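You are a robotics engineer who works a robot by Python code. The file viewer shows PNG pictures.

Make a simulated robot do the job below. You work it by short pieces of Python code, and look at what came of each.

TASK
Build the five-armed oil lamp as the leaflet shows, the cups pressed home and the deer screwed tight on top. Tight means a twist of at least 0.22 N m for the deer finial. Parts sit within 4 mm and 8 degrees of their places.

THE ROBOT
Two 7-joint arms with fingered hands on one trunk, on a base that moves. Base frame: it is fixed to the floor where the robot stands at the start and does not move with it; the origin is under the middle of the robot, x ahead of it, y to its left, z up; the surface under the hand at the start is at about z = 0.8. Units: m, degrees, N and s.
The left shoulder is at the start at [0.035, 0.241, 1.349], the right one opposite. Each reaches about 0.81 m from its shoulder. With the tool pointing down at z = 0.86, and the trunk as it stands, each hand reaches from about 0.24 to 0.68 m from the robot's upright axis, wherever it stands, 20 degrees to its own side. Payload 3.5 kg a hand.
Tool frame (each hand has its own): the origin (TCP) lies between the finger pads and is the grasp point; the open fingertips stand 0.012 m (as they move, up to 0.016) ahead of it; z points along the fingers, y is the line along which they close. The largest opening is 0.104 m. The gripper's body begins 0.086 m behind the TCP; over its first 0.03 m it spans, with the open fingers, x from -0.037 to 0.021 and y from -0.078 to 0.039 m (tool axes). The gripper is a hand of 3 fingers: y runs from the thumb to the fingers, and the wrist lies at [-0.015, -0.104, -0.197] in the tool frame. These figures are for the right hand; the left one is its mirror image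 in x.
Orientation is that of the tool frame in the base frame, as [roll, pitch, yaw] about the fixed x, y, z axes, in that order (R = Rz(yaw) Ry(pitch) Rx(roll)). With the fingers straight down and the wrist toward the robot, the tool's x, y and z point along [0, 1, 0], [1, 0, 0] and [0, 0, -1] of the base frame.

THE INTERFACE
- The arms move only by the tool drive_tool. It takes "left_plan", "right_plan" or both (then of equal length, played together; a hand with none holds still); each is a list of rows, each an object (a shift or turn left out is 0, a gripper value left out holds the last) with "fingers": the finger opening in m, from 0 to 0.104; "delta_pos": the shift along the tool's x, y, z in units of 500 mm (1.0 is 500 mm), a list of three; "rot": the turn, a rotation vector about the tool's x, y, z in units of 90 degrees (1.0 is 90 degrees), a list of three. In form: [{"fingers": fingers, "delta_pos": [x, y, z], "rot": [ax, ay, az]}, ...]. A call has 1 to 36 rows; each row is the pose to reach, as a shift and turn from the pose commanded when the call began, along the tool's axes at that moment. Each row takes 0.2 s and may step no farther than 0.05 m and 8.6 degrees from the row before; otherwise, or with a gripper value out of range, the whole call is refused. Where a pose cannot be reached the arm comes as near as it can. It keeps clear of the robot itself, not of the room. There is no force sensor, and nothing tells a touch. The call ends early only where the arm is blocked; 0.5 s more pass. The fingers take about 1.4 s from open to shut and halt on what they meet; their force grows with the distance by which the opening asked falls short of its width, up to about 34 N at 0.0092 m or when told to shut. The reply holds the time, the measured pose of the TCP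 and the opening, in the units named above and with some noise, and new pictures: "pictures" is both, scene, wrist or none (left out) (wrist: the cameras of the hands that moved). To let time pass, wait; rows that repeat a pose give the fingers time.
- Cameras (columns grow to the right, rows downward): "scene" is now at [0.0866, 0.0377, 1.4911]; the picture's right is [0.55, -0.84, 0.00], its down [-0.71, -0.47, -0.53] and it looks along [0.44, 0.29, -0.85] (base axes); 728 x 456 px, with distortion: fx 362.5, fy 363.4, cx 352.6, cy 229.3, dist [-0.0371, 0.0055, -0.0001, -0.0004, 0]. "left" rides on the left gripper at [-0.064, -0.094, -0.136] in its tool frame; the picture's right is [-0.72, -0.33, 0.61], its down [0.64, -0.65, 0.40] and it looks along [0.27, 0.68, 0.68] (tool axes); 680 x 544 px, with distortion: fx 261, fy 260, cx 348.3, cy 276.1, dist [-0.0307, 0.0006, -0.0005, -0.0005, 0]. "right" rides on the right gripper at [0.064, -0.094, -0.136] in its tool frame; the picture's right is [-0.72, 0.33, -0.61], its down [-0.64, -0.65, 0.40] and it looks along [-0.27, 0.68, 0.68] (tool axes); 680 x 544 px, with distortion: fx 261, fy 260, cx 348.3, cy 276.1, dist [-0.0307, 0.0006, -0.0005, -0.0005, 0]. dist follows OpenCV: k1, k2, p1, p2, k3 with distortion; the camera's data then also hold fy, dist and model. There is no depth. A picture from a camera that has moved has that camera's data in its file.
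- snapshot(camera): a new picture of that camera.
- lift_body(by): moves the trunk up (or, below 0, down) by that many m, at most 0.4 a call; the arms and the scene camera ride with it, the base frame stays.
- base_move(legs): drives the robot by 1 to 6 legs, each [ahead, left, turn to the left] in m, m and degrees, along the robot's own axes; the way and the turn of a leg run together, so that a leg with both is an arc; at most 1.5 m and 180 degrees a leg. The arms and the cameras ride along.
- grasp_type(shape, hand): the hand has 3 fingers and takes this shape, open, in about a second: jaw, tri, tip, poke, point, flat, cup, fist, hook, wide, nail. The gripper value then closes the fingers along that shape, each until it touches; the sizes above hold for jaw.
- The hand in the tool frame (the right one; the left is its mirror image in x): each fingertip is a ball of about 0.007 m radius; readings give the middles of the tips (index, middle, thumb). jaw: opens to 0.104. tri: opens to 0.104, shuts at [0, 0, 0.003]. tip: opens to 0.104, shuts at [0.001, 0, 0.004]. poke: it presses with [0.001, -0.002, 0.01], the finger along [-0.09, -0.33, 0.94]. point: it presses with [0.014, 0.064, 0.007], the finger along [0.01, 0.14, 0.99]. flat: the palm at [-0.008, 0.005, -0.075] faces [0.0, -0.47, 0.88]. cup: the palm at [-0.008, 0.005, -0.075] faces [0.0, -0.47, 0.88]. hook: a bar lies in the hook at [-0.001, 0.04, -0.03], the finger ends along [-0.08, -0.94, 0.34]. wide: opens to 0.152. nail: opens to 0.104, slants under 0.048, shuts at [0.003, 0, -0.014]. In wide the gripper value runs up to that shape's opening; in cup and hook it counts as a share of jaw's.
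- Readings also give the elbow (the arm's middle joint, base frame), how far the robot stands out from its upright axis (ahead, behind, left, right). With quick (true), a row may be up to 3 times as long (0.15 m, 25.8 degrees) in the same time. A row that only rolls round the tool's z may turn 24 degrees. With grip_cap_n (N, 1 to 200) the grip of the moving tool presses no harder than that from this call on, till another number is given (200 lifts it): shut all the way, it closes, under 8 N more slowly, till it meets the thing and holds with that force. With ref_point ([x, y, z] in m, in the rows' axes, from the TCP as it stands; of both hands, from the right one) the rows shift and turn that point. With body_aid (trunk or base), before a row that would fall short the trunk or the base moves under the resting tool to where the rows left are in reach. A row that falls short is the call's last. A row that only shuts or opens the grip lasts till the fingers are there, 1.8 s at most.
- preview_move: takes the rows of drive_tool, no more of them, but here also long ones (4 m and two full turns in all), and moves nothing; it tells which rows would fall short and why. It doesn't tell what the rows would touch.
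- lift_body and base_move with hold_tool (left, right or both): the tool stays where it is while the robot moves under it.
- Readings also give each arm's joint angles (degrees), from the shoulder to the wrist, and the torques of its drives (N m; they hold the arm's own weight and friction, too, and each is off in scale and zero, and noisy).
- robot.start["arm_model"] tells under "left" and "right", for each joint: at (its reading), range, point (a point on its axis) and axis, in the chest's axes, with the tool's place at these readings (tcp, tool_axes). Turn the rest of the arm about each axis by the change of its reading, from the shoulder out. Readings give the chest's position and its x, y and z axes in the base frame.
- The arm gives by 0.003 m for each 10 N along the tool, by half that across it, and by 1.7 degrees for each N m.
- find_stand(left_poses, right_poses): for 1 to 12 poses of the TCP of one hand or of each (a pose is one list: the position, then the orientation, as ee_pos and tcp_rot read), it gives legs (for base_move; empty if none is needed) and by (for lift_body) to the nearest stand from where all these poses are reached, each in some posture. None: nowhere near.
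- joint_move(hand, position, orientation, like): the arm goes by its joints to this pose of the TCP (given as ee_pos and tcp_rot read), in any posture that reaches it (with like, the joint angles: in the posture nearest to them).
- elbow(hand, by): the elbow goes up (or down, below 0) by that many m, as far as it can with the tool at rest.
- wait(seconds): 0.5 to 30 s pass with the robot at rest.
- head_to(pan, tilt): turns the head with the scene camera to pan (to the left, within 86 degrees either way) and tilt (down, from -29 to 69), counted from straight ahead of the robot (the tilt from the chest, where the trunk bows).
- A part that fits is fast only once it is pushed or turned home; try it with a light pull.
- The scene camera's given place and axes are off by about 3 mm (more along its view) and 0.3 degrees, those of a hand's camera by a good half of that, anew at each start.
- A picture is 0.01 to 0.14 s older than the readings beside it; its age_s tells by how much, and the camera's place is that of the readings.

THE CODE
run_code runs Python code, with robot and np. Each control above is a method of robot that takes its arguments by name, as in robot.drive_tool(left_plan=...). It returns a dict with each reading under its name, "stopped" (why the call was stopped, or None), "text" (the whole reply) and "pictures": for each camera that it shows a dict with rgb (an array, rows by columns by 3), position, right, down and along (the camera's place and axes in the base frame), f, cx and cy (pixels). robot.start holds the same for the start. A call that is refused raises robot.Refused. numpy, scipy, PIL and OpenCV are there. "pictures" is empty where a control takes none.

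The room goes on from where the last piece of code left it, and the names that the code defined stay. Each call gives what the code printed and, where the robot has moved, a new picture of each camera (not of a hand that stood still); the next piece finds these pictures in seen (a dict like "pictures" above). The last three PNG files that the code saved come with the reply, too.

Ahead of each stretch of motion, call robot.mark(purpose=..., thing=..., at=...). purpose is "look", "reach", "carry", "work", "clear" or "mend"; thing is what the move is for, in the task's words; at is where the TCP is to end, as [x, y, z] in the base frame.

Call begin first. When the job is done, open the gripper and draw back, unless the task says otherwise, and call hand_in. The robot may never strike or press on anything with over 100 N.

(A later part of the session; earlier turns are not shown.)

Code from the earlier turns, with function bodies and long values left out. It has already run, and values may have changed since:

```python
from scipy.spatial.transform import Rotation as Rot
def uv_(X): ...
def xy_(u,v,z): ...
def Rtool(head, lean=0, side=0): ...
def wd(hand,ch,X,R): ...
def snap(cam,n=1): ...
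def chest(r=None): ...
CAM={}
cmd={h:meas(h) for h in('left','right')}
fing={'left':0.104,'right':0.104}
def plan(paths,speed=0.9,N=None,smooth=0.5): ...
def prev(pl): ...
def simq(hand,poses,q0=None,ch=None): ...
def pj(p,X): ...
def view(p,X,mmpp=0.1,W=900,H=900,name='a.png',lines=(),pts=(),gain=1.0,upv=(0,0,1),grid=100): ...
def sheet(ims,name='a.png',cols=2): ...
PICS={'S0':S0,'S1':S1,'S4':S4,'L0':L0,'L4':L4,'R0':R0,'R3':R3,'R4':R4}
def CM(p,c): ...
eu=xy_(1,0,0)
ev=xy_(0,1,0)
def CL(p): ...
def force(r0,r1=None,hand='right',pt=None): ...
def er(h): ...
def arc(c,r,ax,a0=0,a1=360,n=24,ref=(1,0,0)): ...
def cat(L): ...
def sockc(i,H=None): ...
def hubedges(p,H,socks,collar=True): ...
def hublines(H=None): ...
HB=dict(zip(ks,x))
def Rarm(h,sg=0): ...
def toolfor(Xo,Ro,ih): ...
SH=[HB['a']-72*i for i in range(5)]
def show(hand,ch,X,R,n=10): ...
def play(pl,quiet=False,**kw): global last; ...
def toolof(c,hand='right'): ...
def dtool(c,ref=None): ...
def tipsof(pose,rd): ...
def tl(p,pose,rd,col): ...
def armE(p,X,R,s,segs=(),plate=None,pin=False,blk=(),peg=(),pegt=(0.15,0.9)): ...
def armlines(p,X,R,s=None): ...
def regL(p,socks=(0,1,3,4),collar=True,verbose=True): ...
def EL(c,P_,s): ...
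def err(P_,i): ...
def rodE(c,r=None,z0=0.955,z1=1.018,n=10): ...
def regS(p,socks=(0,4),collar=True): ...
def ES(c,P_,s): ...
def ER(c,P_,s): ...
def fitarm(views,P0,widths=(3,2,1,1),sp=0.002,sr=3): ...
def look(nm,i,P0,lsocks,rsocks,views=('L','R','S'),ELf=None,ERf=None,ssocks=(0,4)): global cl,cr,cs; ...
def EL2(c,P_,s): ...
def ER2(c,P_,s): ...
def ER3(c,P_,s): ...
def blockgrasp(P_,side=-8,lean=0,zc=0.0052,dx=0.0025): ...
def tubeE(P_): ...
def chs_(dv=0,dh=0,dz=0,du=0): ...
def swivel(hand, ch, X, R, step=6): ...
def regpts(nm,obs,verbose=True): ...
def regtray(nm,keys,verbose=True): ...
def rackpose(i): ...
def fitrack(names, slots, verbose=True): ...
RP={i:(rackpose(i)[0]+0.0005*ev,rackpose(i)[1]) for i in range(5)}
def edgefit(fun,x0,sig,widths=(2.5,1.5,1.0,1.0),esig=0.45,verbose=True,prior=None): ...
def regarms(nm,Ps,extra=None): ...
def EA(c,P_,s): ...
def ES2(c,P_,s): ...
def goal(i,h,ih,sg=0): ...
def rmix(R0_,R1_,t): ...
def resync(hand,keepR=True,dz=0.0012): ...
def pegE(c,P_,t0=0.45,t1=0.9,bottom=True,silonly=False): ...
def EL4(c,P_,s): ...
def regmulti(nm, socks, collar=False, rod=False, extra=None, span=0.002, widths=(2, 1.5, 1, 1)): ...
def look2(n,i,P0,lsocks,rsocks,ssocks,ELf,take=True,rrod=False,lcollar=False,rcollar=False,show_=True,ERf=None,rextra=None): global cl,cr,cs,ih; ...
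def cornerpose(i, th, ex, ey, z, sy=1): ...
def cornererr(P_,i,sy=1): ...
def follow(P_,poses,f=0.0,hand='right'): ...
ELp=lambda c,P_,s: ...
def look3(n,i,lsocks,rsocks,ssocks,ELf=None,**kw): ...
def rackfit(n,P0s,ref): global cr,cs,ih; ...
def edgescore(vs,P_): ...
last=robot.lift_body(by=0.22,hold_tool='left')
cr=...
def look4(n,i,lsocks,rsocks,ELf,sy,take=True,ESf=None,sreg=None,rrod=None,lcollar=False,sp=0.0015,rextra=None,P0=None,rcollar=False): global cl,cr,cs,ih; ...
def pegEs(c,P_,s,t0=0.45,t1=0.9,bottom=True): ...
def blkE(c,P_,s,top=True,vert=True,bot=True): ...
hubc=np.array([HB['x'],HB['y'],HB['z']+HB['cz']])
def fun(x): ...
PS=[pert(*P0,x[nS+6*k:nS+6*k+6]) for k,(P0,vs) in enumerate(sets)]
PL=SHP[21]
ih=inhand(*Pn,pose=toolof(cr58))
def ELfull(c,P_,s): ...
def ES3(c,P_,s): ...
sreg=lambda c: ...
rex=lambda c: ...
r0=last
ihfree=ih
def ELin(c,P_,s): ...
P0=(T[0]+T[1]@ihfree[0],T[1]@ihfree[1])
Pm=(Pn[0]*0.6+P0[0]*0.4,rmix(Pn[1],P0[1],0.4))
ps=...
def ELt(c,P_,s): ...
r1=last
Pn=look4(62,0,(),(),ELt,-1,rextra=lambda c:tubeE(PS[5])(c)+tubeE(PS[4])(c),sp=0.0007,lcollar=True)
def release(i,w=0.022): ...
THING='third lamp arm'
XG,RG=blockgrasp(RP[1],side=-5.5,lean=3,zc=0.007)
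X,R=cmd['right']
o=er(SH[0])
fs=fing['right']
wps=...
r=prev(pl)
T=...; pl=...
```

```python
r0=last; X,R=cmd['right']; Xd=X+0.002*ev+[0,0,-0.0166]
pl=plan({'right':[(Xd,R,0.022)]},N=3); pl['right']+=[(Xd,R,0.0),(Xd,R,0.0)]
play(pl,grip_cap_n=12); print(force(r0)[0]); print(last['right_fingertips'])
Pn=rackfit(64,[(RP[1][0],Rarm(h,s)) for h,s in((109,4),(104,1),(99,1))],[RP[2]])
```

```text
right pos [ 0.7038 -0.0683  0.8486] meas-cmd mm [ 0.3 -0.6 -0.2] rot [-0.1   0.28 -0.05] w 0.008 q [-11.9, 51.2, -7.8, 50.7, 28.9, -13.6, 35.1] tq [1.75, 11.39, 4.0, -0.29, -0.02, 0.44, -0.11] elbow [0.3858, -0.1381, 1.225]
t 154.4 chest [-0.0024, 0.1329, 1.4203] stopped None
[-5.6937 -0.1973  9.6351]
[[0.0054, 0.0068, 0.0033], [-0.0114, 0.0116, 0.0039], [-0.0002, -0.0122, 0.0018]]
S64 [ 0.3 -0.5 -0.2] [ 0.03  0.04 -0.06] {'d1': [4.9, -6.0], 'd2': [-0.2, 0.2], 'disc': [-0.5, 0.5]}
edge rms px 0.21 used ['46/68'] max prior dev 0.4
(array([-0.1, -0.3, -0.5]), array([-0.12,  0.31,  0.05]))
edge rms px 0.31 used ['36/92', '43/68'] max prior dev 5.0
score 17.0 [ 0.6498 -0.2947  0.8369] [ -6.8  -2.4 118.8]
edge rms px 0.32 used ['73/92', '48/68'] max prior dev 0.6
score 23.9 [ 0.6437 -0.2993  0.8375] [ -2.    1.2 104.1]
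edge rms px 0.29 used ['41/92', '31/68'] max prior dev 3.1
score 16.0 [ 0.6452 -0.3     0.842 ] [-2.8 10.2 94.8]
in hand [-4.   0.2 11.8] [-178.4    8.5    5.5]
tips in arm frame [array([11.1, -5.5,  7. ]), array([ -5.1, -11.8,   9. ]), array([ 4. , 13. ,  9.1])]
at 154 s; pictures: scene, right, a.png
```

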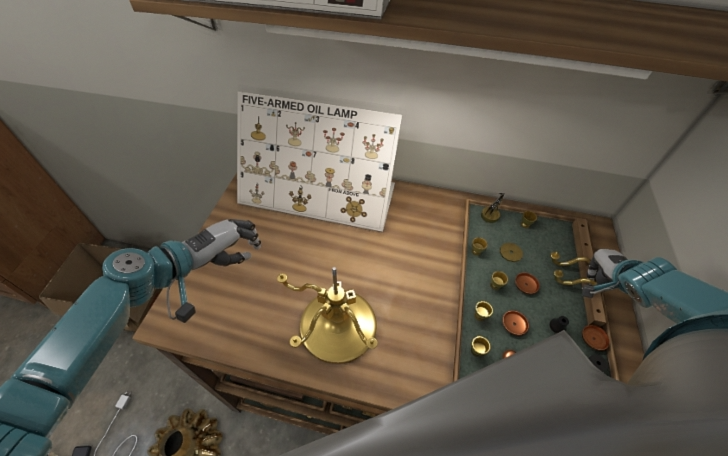

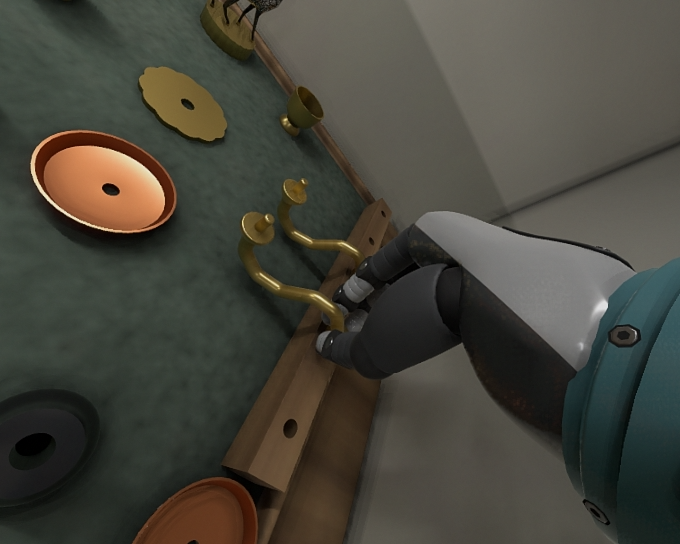

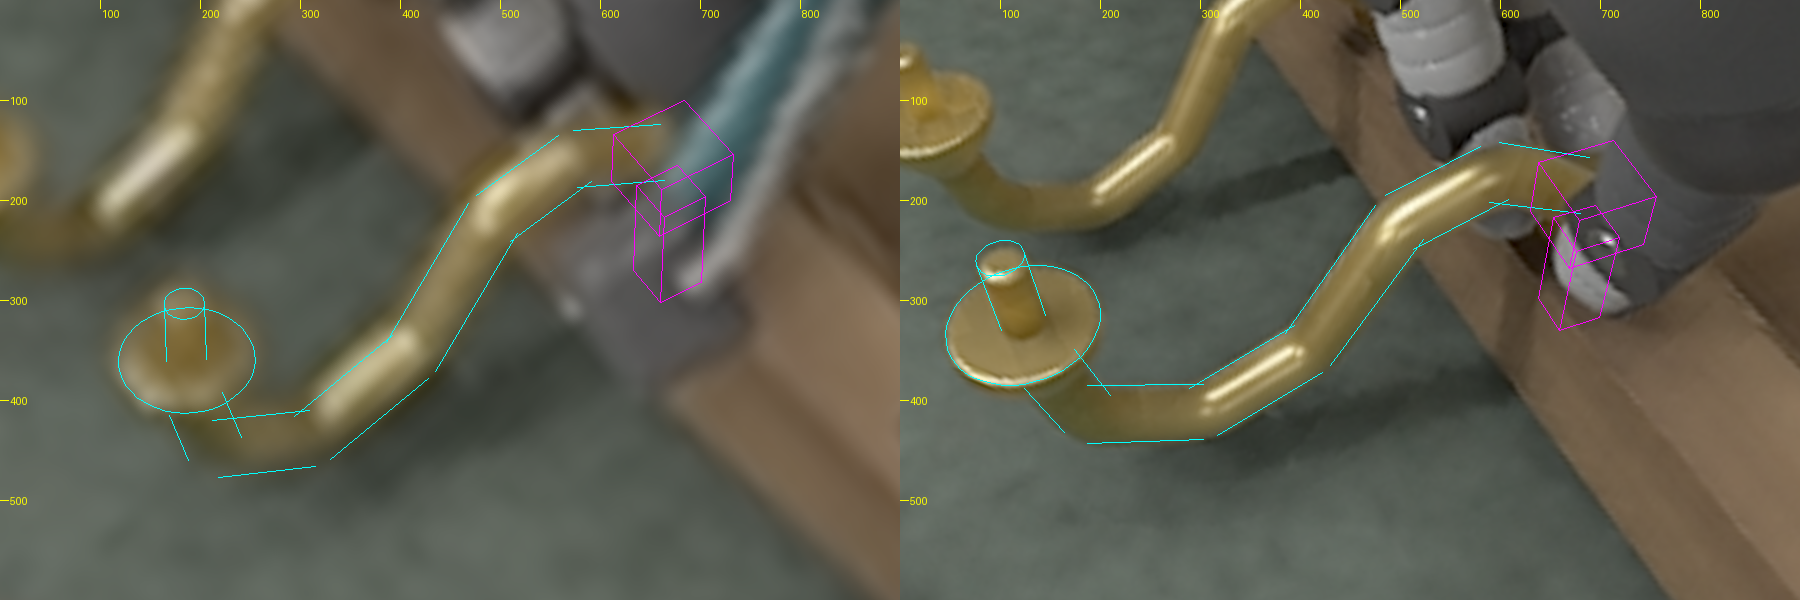

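```python
THING='fourth lamp arm'
robot.mark(purpose='carry',thing=THING,at=(sockc(1)+[0,0,0.01]).tolist())
X,R=cmd['right']
play({'right':[(X+[0,0,z],R,0.0) for z in(0.003,0.011,0.023,0.038,0.052,0.06)]})
Pn=rackfit(65,None,[RP[2]])
hub0=np.array([HB['x'],HB['y'],0]); XL,RL=cmd['left']; Rz_=Rot.from_euler('z',-18,degrees=True).as_matrix()
XL2=hub0+Rz_@(XL-hub0)+0.05*er(122); RL2=Rz_@RL; print(XL2)
X,R=cmd['right']; Xs,Rs_=toolfor(*cornerpose(1,12,-1.9,-1.9,7,-1),ih); Xs=Xs-np.array([0,0.001,-0.003]); print(Xs,Rot.from_matrix(Rs_).as_euler('xyz',degrees=True))
wps=[(X+[-0.02,0.04,0.08],rmix(R,Rs_,0.05),0),(np.array([0.58,0.21,1.02]),rmix(R,Rs_,0.35),0),(np.array([0.44,0.40,1.02]),rmix(R,Rs_,0.85),0),(Xs+0.018*er(SH[1])+[0,0,0.03],Rs_,0),(Xs,Rs_,0)]
pl=plan({'right':wps,'left':[(XL2,RL2,0.012)]},speed=0.7); prev(pl)
for (q,e,el),p in list(zip(simq('right',pl['right']),pl['right']))[::2]: print(p[0],q.round(0),e,uv_(el))
```

```text
right pos [ 0.7029 -0.069   0.9086] meas-cmd mm [-0.6 -1.3 -0.2] rot [-0.1   0.28 -0.05] w 0.0079 q [-27.8, 56.7, 5.3, 69.7, 27.1, -23.3, 41.6] tq [1.83, 12.59, 5.78, 0.58, 0.01, 0.76, -0.08] elbow [0.3753, -0.179, 1.2644]
t 156.1 chest [-0.002, 0.1328, 1.4203] stopped None
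S65 [ 0.6 -0.7 -0.2] [ 0.03  0.04 -0.08] {'d1': [5.0, -5.7], 'd2': [-0.1, 0.1], 'disc': [-0.7, 0.6]}
edge rms px 0.28 used ['30/68'] max prior dev 0.8
(array([-0.7,  0.4, -0.4]), array([-0.14,  0.18, -0.03]))
edge rms px 0.34 used ['73/92', '48/68'] max prior dev 0.7
score 22.8 [ 0.6425 -0.2987  0.898 ] [ -4.7   2.  102.6]
in hand [-4.3 -0.7 11.3] [179.2   7.7   6.8]
tips in arm frame [array([11.7, -5.5,  5. ]), array([ -4.5, -11. ,   7.9]), array([ 4.4, 12.6,  8.6])]
[0.3317 0.6123 0.978 ]
[0.3604 0.4009 0.9685] [-164.2837   17.6458   41.4123]
22 rows; left hand would fall short: row 10, 11, 12, 13, 14, 15, 16, 17, 18, 19, 20, 21, 22 (row 10: the arm is stretched; short by 0.003 m and 1.0 degrees; the last pose is in reach with the trunk moved by -0.2 m; with body_aid the robot looks for a place from which the rows are in reach)
left fingertips at the last pose, as now bent (base frame): [[0.341, 0.601, 0.982], [0.348, 0.616, 0.982], [0.322, 0.617, 0.969]]
right fingertips at the last pose, as now bent (base frame): [[0.367, 0.4, 0.96], [0.357, 0.386, 0.964], [0.353, 0.411, 0.969]]
[ 0.7016 -0.064   0.9162] [-29.  57.   7.  73.  26. -25.  43.] 0 [ 0.299  -0.2979  1.2657]
[ 0.6888 -0.0381  0.9645] [-38.  58.  17.  88.  25. -39.  49.] 0 [ 0.2907 -0.3128  1.2857]
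[0.6646 0.0156 0.9942] [-33.  58.  16. 100.  21. -56.  56.] 0 [ 0.3004 -0.3049  1.2783]
[0.6376 0.0777 1.0026] [-16.  56.   3. 104.  18. -73.  63.] 0 [ 0.3258 -0.2752  1.2524]
[0.6105 0.1398 1.0108] [  0.  49.  -9. 105.  13. -88.  67.] 0 [ 0.3504 -0.2268  1.2203]
[0.5822 0.2015 1.0182] [  14.   40.  -17.  101.    8. -101.   70.] 0 [ 0.3715 -0.1643  1.1958]
[0.5445 0.2582 1.02  ] [  24.   29.  -22.   94.    3. -111.   77.] 0 [ 0.3827 -0.0936  1.1826]
[0.504  0.3132 1.02  ] [  41.   29.  -45.   83.   23. -115.  102.] 0 [ 0.4283 -0.0525  1.2233]
[0.4632 0.3679 1.0198] [  51.   20.  -54.   67.   34. -115.  116.] 0 [0.4364 0.0118 1.2465]
[0.409  0.4038 1.0087] [  54.   10.  -54.   55.   37. -115.  127.] 0 [0.4176 0.0633 1.2499]
[0.3653 0.4026 0.9753] [  49.    6.  -52.   54.   37. -113.  134.] 0 [0.3965 0.0712 1.2308]
at 156 s; pictures: scene, right, a.png
```

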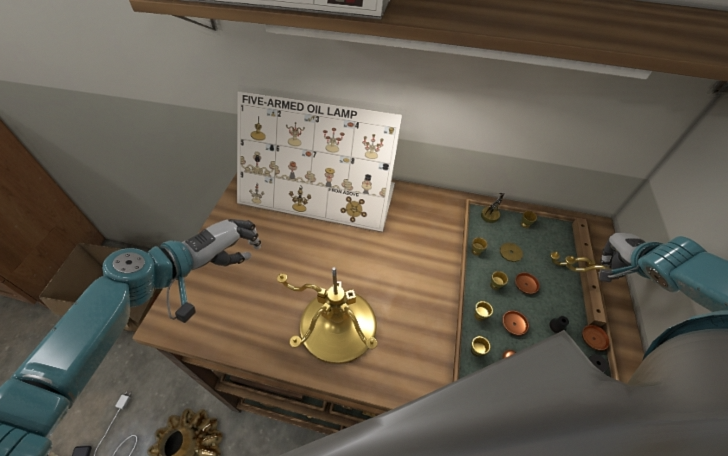

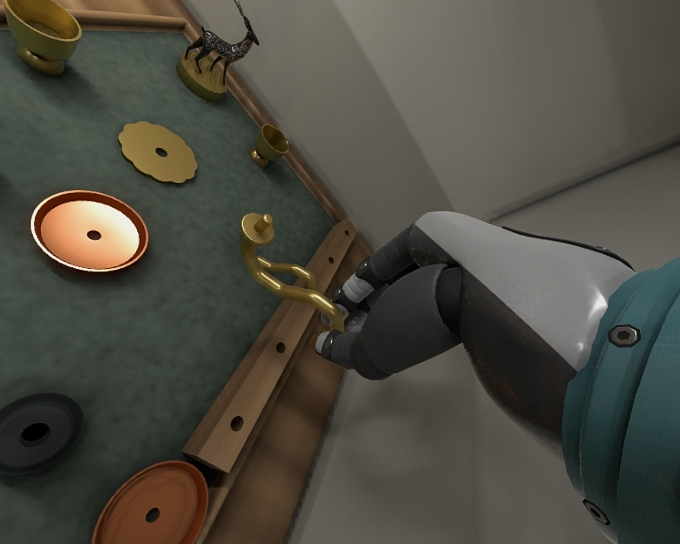

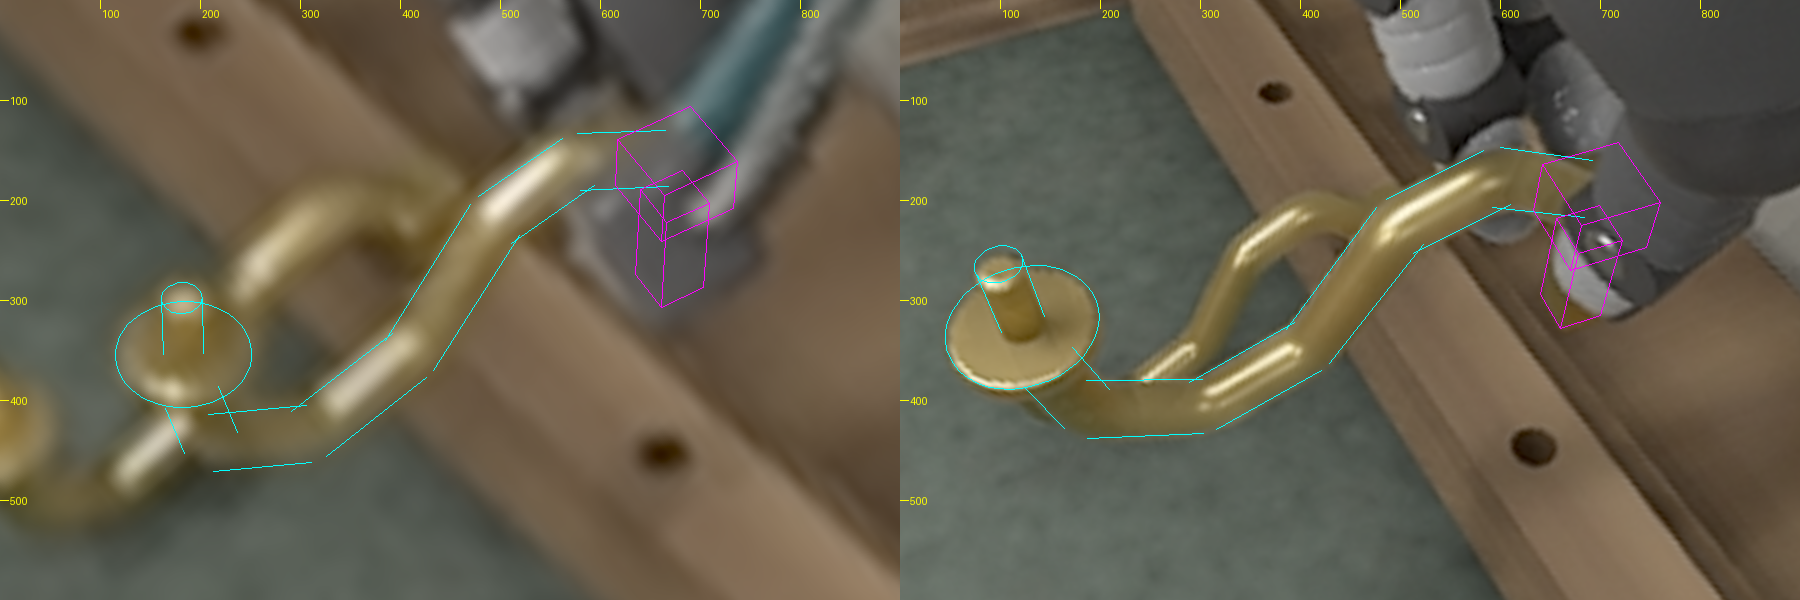

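```python
tL,QL=CAM['left']; best=[]
base=PICS['L63']
def camat(X,R):
    q=dict(base); Rc=R@QL; q.update(position=X+R@tL,right=Rc[:,0],down=Rc[:,1],along=Rc[:,2]); return q
def handpts(X,R,hand):
    s=1 if hand=='right' else -1
    P=[(0,0,0,0.02),(0,0.03,-0.03,0.022),(0,0.02,-0.07,0.03),(0,-0.03,-0.05,0.025),(-0.008,-0.02,-0.1,0.04),(-0.01,-0.06,-0.15,0.04),(-0.015,-0.104,-0.197,0.05),(0.064,-0.094,-0.136,0.025)]
    return [(X+R@np.array([s*a,b,c]),r) for a,b,c,r in P]
rposes=[(Xs,Rs_),toolfor(*cornerpose(1,0,-.45,-.45,-20),ih),(Xs+0.018*er(SH[1])+[0,0,0.03],Rs_)]; rposes.append((rposes[1][0]+[0.01,0.005,0.1],rposes[1][1]))
rp=[p for X_,R_ in rposes for p in handpts(X_,R_,'right')]
ch=chest()
for az in(118,122,126):
  for r_ in(0.22,0.25,0.28):
    for z in(1.04,1.07,1.1,1.13):
      for hd in range(-60,20,10):
        for ln in(10,20,30,45):
          for sd in(-20,0,20):
            R_=Rtool(hd,ln,sd); X_=hub0+r_*er(az)+[0,0,z]-R_@tL
            w=wd('left',ch,X_,R_)
            if w>0.565: continue
            c=camat(X_,R_); q=pj(c,sockc(1)); 
            if not(400<q[0]<610 and 60<q[1]<420) or (sockc(1)-c['position'])@c['along']<0: continue
            cl_=min(np.linalg.norm(a-b)-ra-rb for a,ra in handpts(X_,R_,'left') for b,rb in rp)
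            best.append((round(cl_,3),az,r_,z,hd,ln,sd,round(w,3),q.round(0).tolist(),X_.round(3).tolist()))
best.sort(reverse=True); print(len(best)); [print(b) for b in best[:15]]
print('now',min(np.linalg.norm(a-b)-ra-rb for a,ra in handpts(XL,RL,'left') for b,rb in rp),wd('left',ch,XL,RL))
```

```text
22
(np.float64(0.065), 126, 0.28, 1.13, -20, 20, 20, np.float64(0.556), [587.0, 102.0], [0.318, 0.654, 1.061])
(np.float64(0.054), 126, 0.25, 1.13, -20, 10, 20, np.float64(0.551), [560.0, 79.0], [0.321, 0.643, 1.04])
(np.float64(0.053), 126, 0.28, 1.13, -30, 10, 20, np.float64(0.562), [502.0, 109.0], [0.31, 0.641, 1.04])
(np.float64(0.043), 126, 0.25, 1.13, -20, 20, 20, np.float64(0.55), [599.0, 119.0], [0.336, 0.629, 1.061])
(np.float64(0.04), 126, 0.28, 1.13, -30, 20, 20, np.float64(0.563), [538.0, 149.0], [0.323, 0.625, 1.061])
(np.float64(0.04), 126, 0.25, 1.1, -20, 20, 20, np.float64(0.562), [577.0, 99.0], [0.336, 0.629, 1.031])
(np.float64(0.032), 122, 0.22, 1.13, -20, 10, 20, np.float64(0.562), [593.0, 85.0], [0.351, 0.627, 1.04])
(np.float64(0.028), 126, 0.22, 1.13, -20, 10, 20, np.float64(0.548), [570.0, 101.0], [0.338, 0.619, 1.04])
(np.float64(0.026), 126, 0.25, 1.13, -30, 10, 20, np.float64(0.557), [513.0, 124.0], [0.328, 0.617, 1.04])
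(np.float64(0.018), 126, 0.22, 1.1, -20, 10, 20, np.float64(0.56), [551.0, 78.0], [0.338, 0.619, 1.01])
(np.float64(0.017), 126, 0.25, 1.13, -30, 20, 20, np.float64(0.558), [550.0, 163.0], [0.341, 0.601, 1.061])
(np.float64(0.015), 126, 0.22, 1.1, -20, 20, 20, np.float64(0.559), [589.0, 119.0], [0.354, 0.605, 1.031])
(np.float64(0.01), 126, 0.25, 1.13, -30, 30, 20, np.float64(0.56), [592.0, 201.0], [0.349, 0.586, 1.084])
(np.float64(-0.001), 126, 0.25, 1.13, -40, 10, 20, np.float64(0.562), [477.0, 165.0], [0.331, 0.59, 1.04])
(np.float64(-0.001), 126, 0.22, 1.13, -30, 10, 20, np.float64(0.554), [525.0, 142.0], [0.346, 0.593, 1.04])
now 0.03795040621246306 0.5480820711636888
at 156 s; pictures: none, as the robot has not moved
```

```python
cl=regL(PICS['L63'],socks=(),collar=True)
sheet([view(cl,sockc(1)+[0,0,0.012],0.09,1000,800,None,gain=1.2,lines=armlines(cl,*cornerpose(1,12,-1.9,-1.9,z,-1))+hublines())['im'] for z in (6,)]+[view(cl,sockc(1)+[0,0,0.012],0.09,1000,800,None,gain=1.2,lines=armlines(cl,*cornerpose(2,12,-1.9,-1.9,6,-1))+hublines())['im']])
pl=plan({'right':wps},speed=0.7); prev(pl)
```

```text
edge rms px 0.18 used ['27/30'] max prior dev 0.7
L shift px [ 0.8035 -0.8527]
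22 rows; every row is in reach
right fingertips at the last pose, as now bent (base frame): [[0.367, 0.4, 0.96], [0.357, 0.386, 0.964], [0.353, 0.411, 0.969]]
at 156 s; pictures: scene, a.png
```

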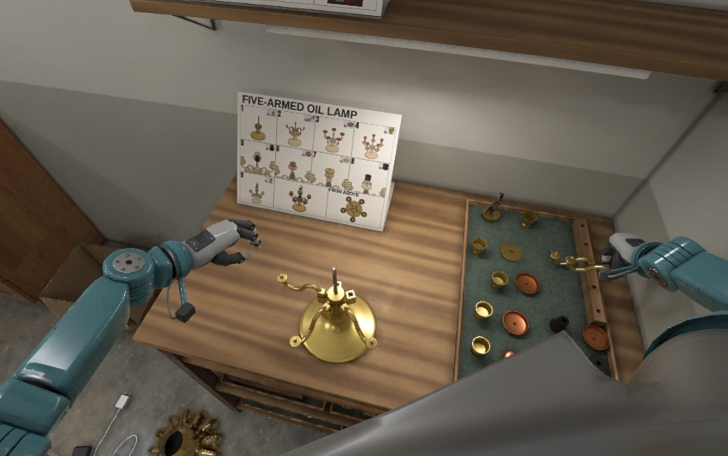

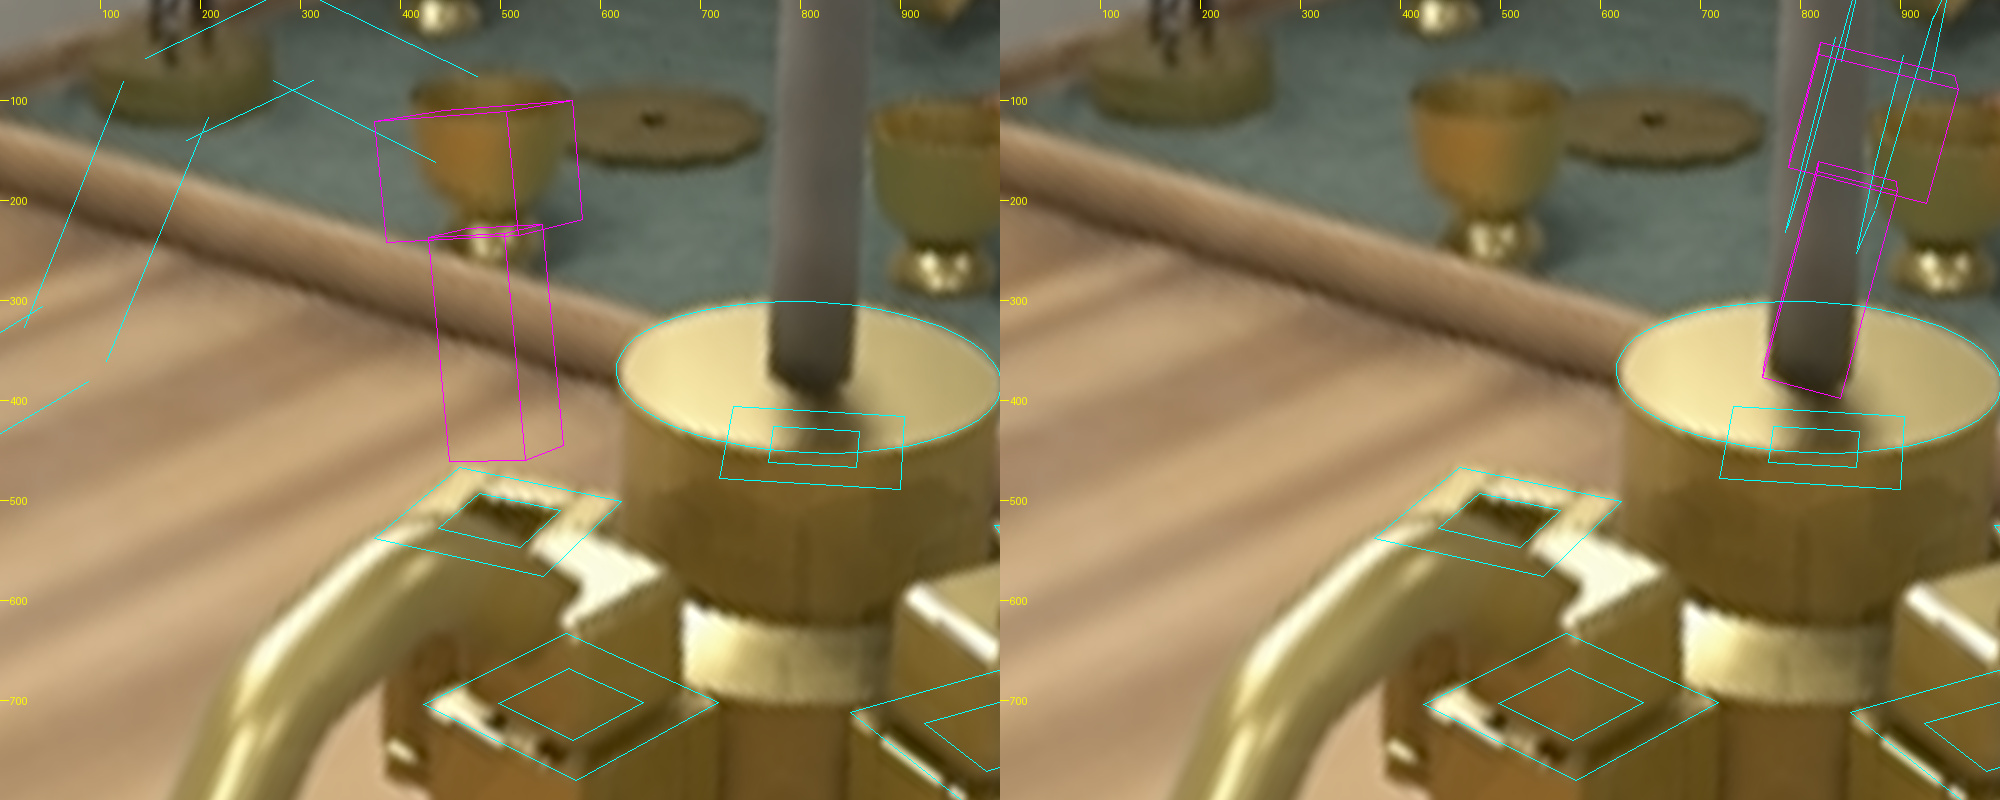

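```python
play(pl)
PICS['R66']=snap('right',5); PICS['L66']=snap('left',6); PICS['S66']=snap('scene',6)
cl=CL(PICS['L66']); cr=CM(PICS['R66'],'R'); T=toolof(cr); P0=(T[0]+T[1]@ih[0],T[1]@ih[1])
sheet([view(k,sockc(1)+[0,0,0.01]+0.025*er(SH[1]),0.14,1000,800,None,gain=1.2,lines=armlines(k,*P0)+hublines())['im'] for k in (cl,cr,CM(PICS['S66'],'S'))],'a.png',2)
```

```text
right pos [0.3607 0.4013 0.9669] meas-cmd mm [ 0.3  0.4 -1.6] rot [-0.12 -0.03  0.02] w 0.008 q [53.1, 8.9, -64.7, 53.3, 49.8, -108.0, 139.1] tq [14.11, 0.01, 4.56, 2.48, 0.05, -0.26, -0.05] elbow [0.3653, 0.1948, 1.2456]
t 161.0 chest [-0.0034, 0.1322, 1.4185] stopped None
at 161 s; pictures: scene, right, a.png
```

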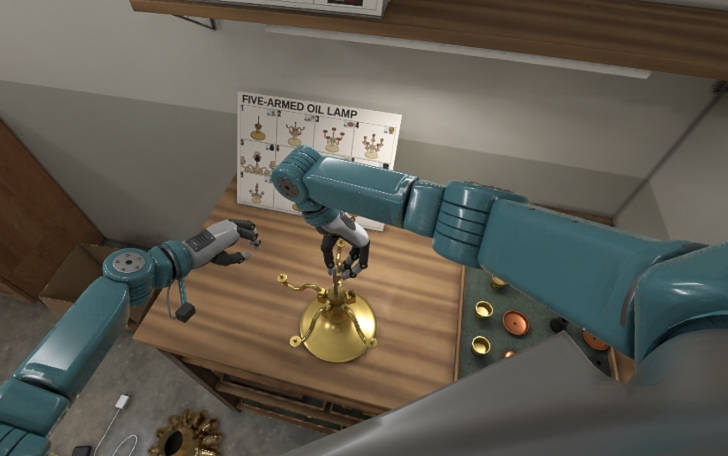

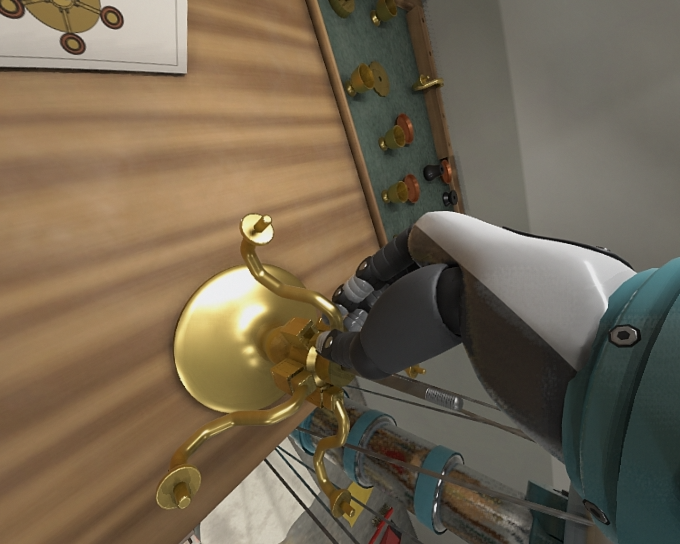

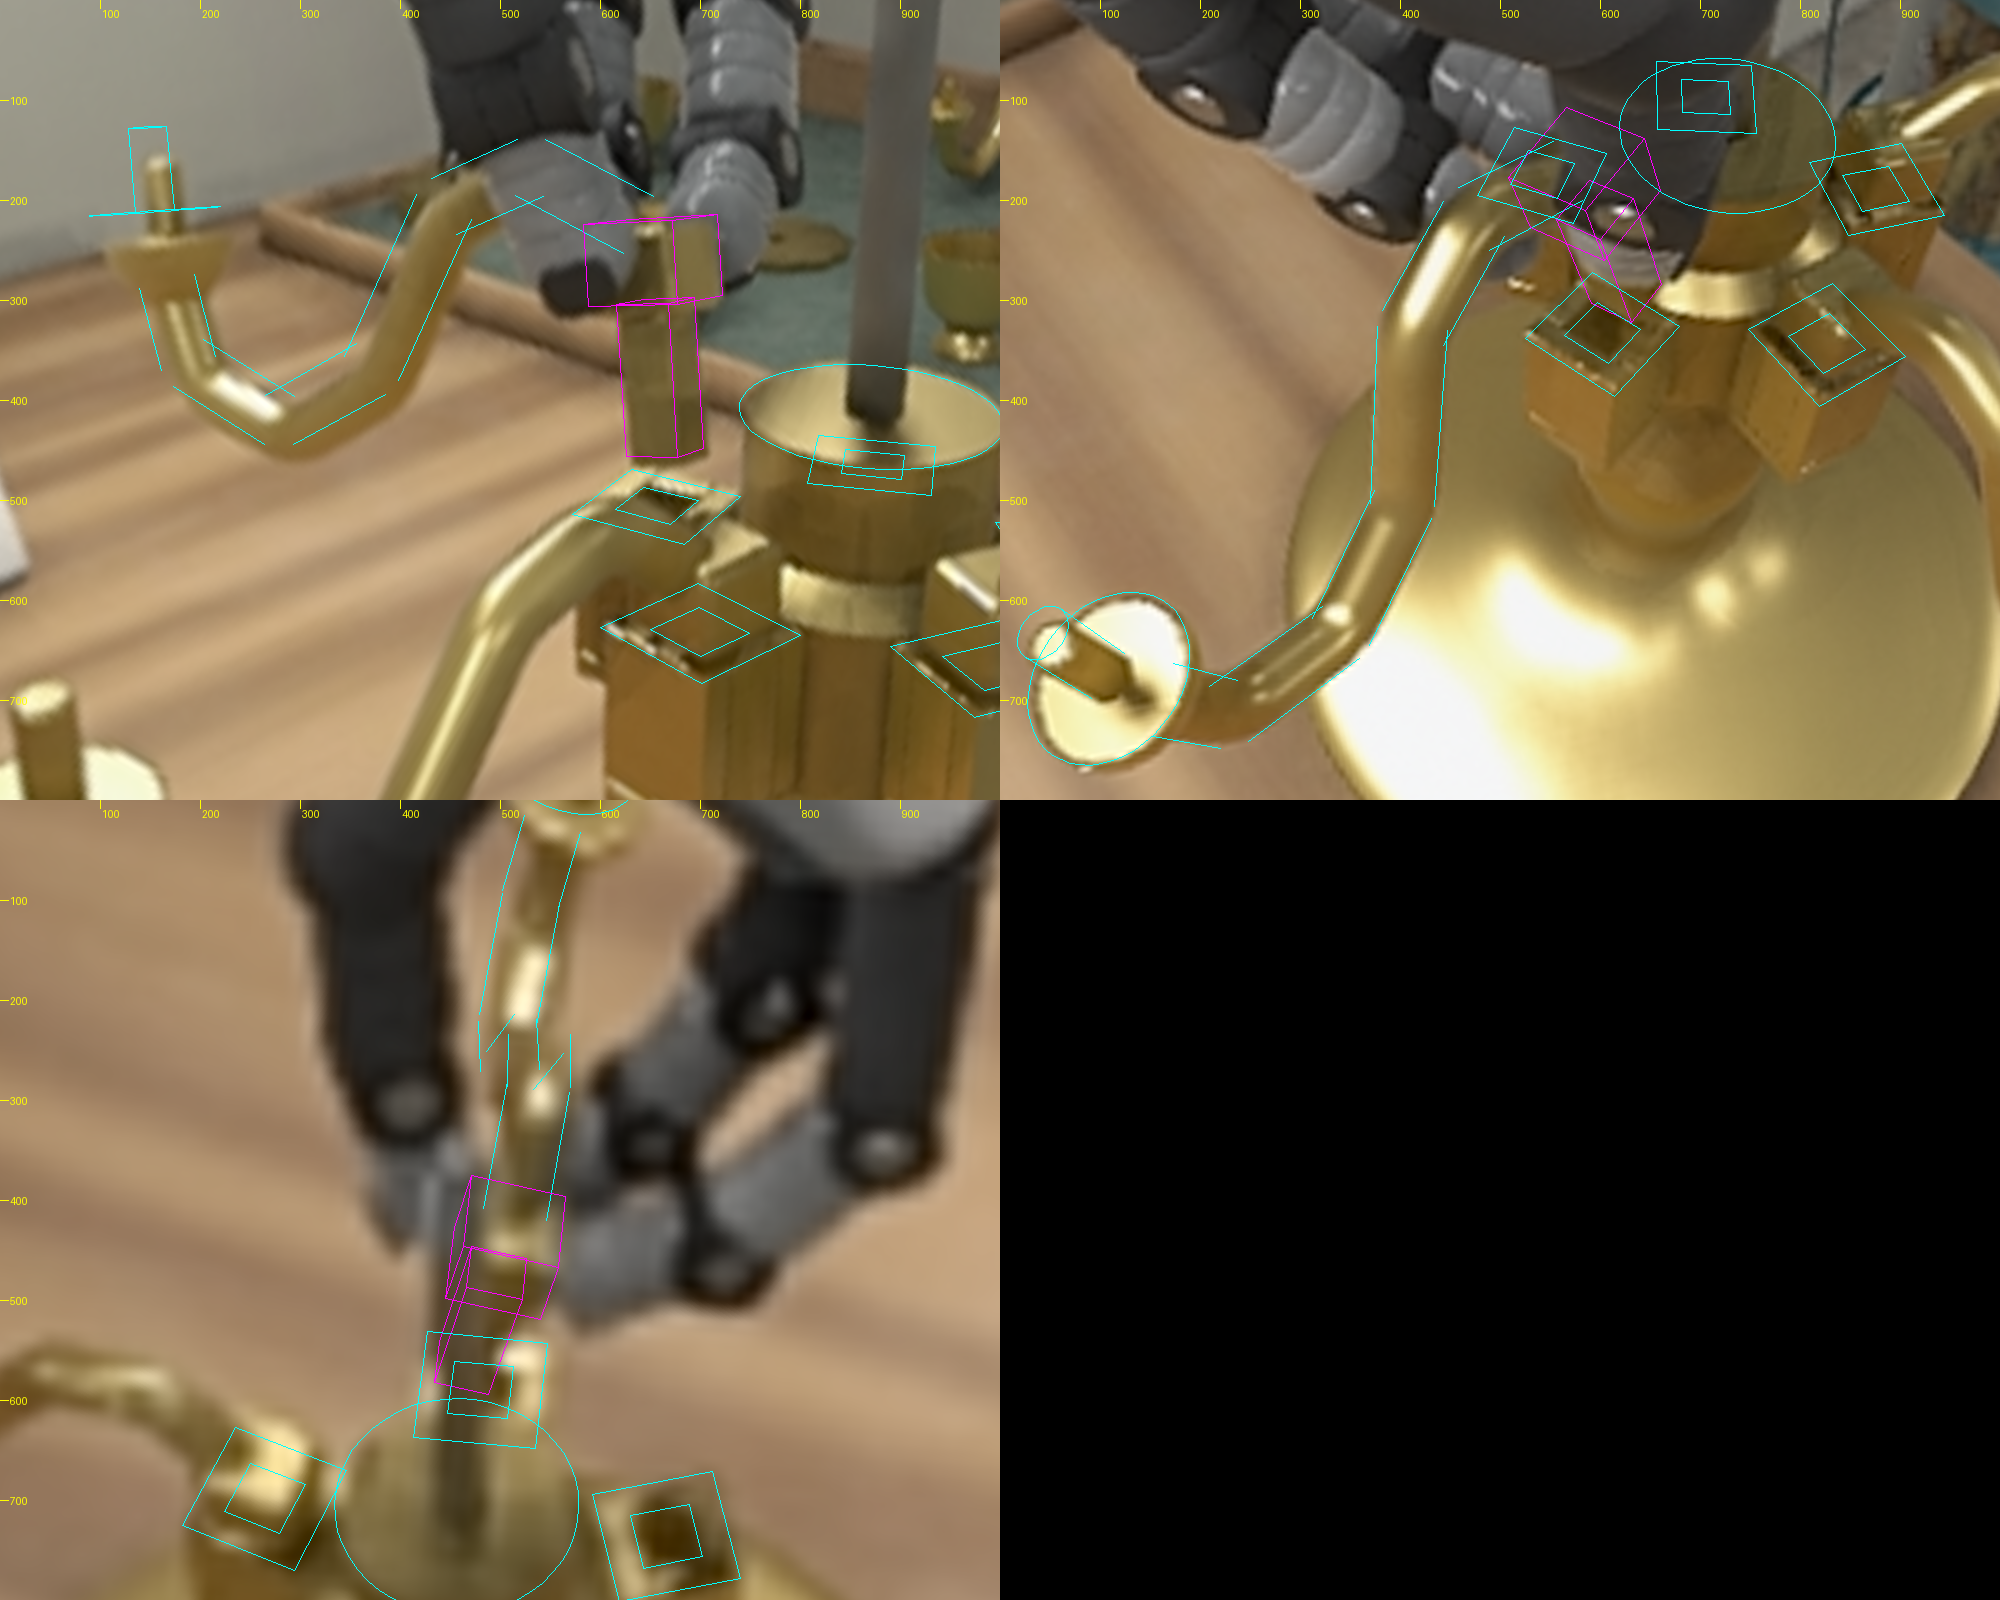

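```python
AP={3:PS[4],4:PS[5]}
c1=regL(PICS['L63'],socks=(),collar=True); c3=regmulti('S63',(2,),collar=True,span=0.001)
AP[0]=fitarm([(c1,lambda c,P_,s:(c,*cat([ELt(c,P_,s)[1:],blkE(c,P_,s)]))),(c3,ES2)],(sockc(0)+[0,0,0.0009],Rarm(SH[0],2.2)),sp=0.0004); err(AP[0],0)
def EL1(c,P_,s): return (c,*cat([pegEs(c,P_,s,0.2,0.9),armE(c,*P_,s,segs=[(0,0.1,0.9,(1,-1)),1,2,(3,0.1,0.85,(1,-1))],pin=True)]))
def ES1(c,P_,s): return (c,*armE(c,*P_,s,segs=[1,2,4],plate=(0,360)))
rex1=lambda c:tubeE(AP[0])(c)+tubeE(AP[4])(c)+[arc(hubc,HB['cr'],[0,0,1],100,190,10)]
sreg1=lambda c:[hubedges(c,HB,(2,),collar=False)]+tubeE(AP[0])(c)
P0=(P0[0]+[0,0,-0.001],P0[1]@Rot.from_euler('y',2,degrees=True).as_matrix())
Pn=look4(66,1,(),(1,),EL1,-1,take=False,rrod=dict(z0=0.985,z1=1.018),rextra=rex1,ESf=ES1,sreg=sreg1,sp=0.001,lcollar=True,P0=P0)
```

```text
edge rms px 0.18 used ['27/30'] max prior dev 0.7
L shift px [ 0.8035 -0.8527]
edge rms px 0.20 used ['61/64'] max prior dev 0.4
S63 [-0.1 -0.3  0.6] [ 0.02 -0.01  0.01]
edge rms px 0.36 used ['106/128', '65/68'] max prior dev 1.3
peg tip rel. socket mm (out,left,up) [ -1.1   -0.1  -19.74] tilt deg [0.  2.  0.4]
edge rms px 0.24 used ['26/30'] max prior dev 0.5
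L shift px [ 0.1326 -0.6108]
edge rms px 0.34 used ['162/200'] max prior dev 1.3
R66 [-1.5 -0.2  1.6] [-0.16  0.07 -0.  ]
tool seen-cmd (array([-1.2,  1.3, -4.3]), array([-0.12,  0.08, -0.07]))
edge rms px 0.25 used ['92/102'] max prior dev 0.5
S66 [-0.1 -0.2 -0.5] [ 0.03 -0.    0.06]
edge rms px 0.31 used ['79/92', '71/92', '35/56'] max prior dev 0.6
peg tip rel. socket mm (out,left,up) [-2.95  2.91  8.11] tilt deg [11.7 14.2 -1.6]
low corner rel. hole corner [-3.62 -3.34  6.41]
in hand [-4.3 -1.5 10.8] [179.3   5.7   8.6]
at 161 s; pictures: a.png
```

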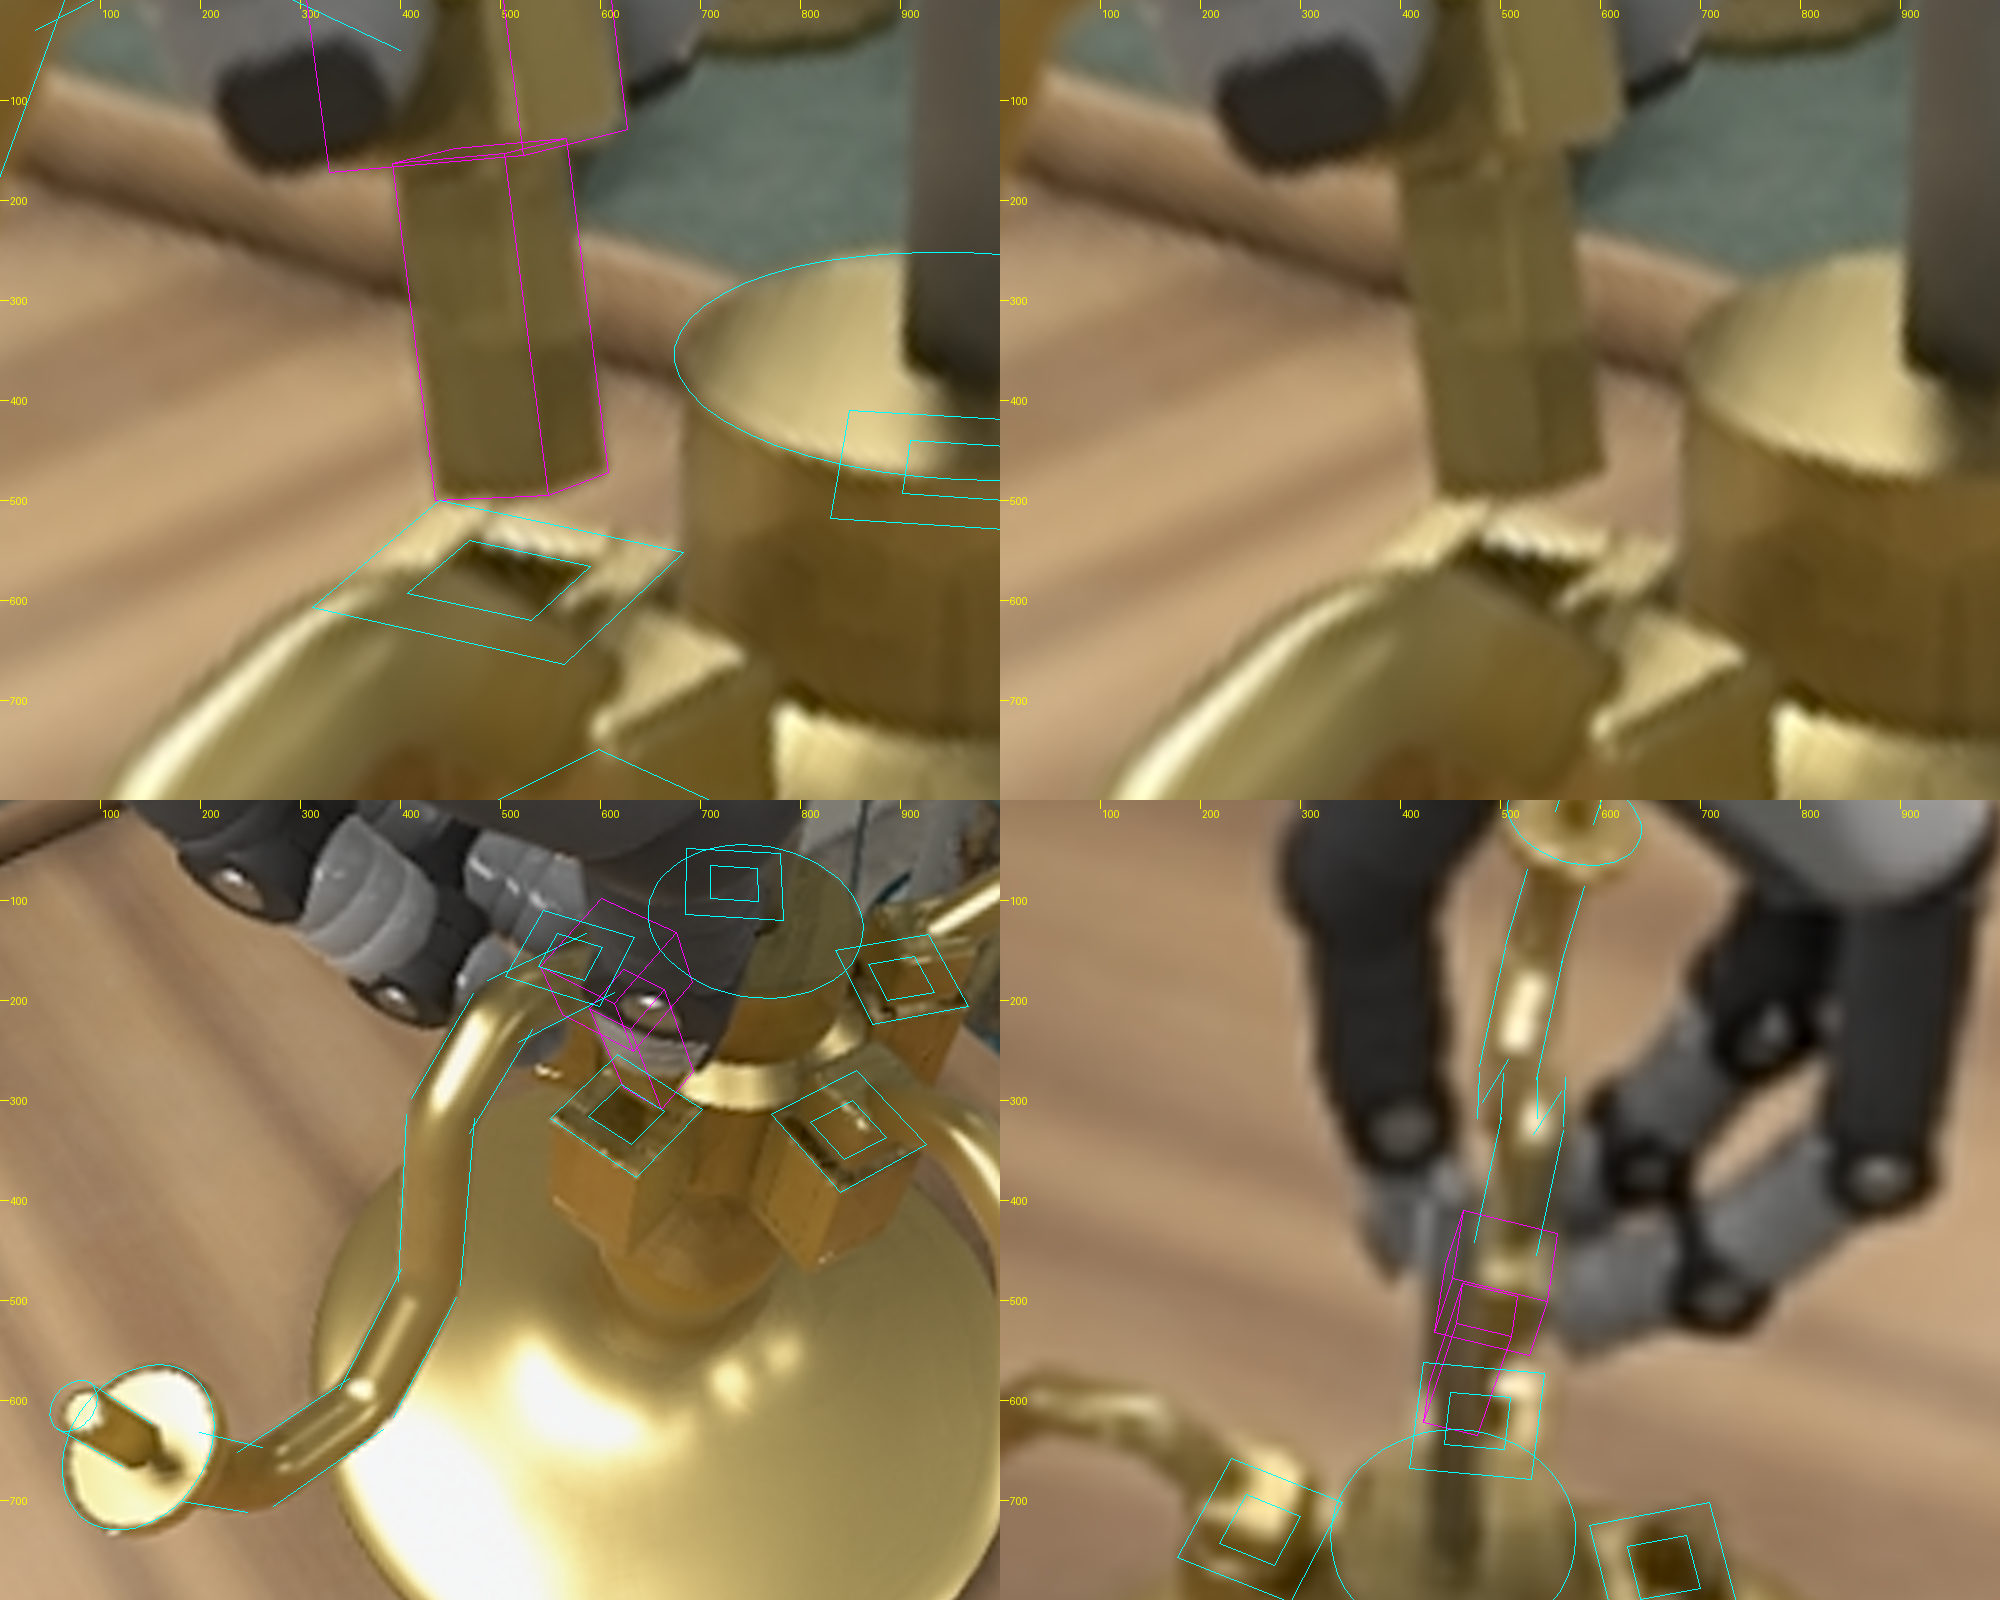

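```python
pl=follow(Pn,[cornerpose(1,12.5,e,e,z,-1) for e,z in((-2.6,3.6),(-2.1,1.0))]); play(pl)
def EL1(c,P_,s): return (c,*cat([pegEs(c,P_,s,0.2,0.8,False),armE(c,*P_,s,segs=[(0,0.1,0.9,(1,-1)),1,2,(3,0.1,0.85,(1,-1))],pin=True)]))
Pn=look4(67,1,(),(1,),EL1,-1,rrod=dict(z0=0.985,z1=1.018),rextra=rex1,ESf=ES1,sreg=sreg1,sp=0.0008,lcollar=True)
```

```text
right pos [0.3635 0.3995 0.9623] meas-cmd mm [ 1.8 -0.3 -1. ] rot [ 0.04 -0.24 -0.16] w 0.008 q [51.9, 10.4, -65.1, 56.9, 48.6, -106.9, 139.9] tq [13.73, -0.77, 4.53, 2.23, -0.02, -0.19, -0.07] elbow [0.3693, 0.1905, 1.2383]
t 161.9 chest [-0.0035, 0.1322, 1.4187] stopped None
edge rms px 0.19 used ['25/30'] max prior dev 0.7
L shift px [ 0.7051 -0.8459]
edge rms px 0.32 used ['151/200'] max prior dev 1.4
R67 [-1.9  0.9  2.1] [-0.16  0.13  0.14]
tool seen-cmd (array([-1. ,  1.4, -2.9]), array([-0.12, -0.1 , -0.06]))
edge rms px 0.26 used ['91/102'] max prior dev 0.3
S67 [-0.1 -0.3  0. ] [ 0.03 -0.01 -0.02]
edge rms px 0.30 used ['71/84', '73/92', '29/56'] max prior dev 0.1
peg tip rel. socket mm (out,left,up) [-1.42  1.42  3.99] tilt deg [12.4 12.5 -0.1]
low corner rel. hole corner [-1.97 -1.95  2.36]
in hand [-4.3 -1.4 10.8] [179.3   5.6   8.7]
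at 162 s; pictures: scene, right, a.png
```

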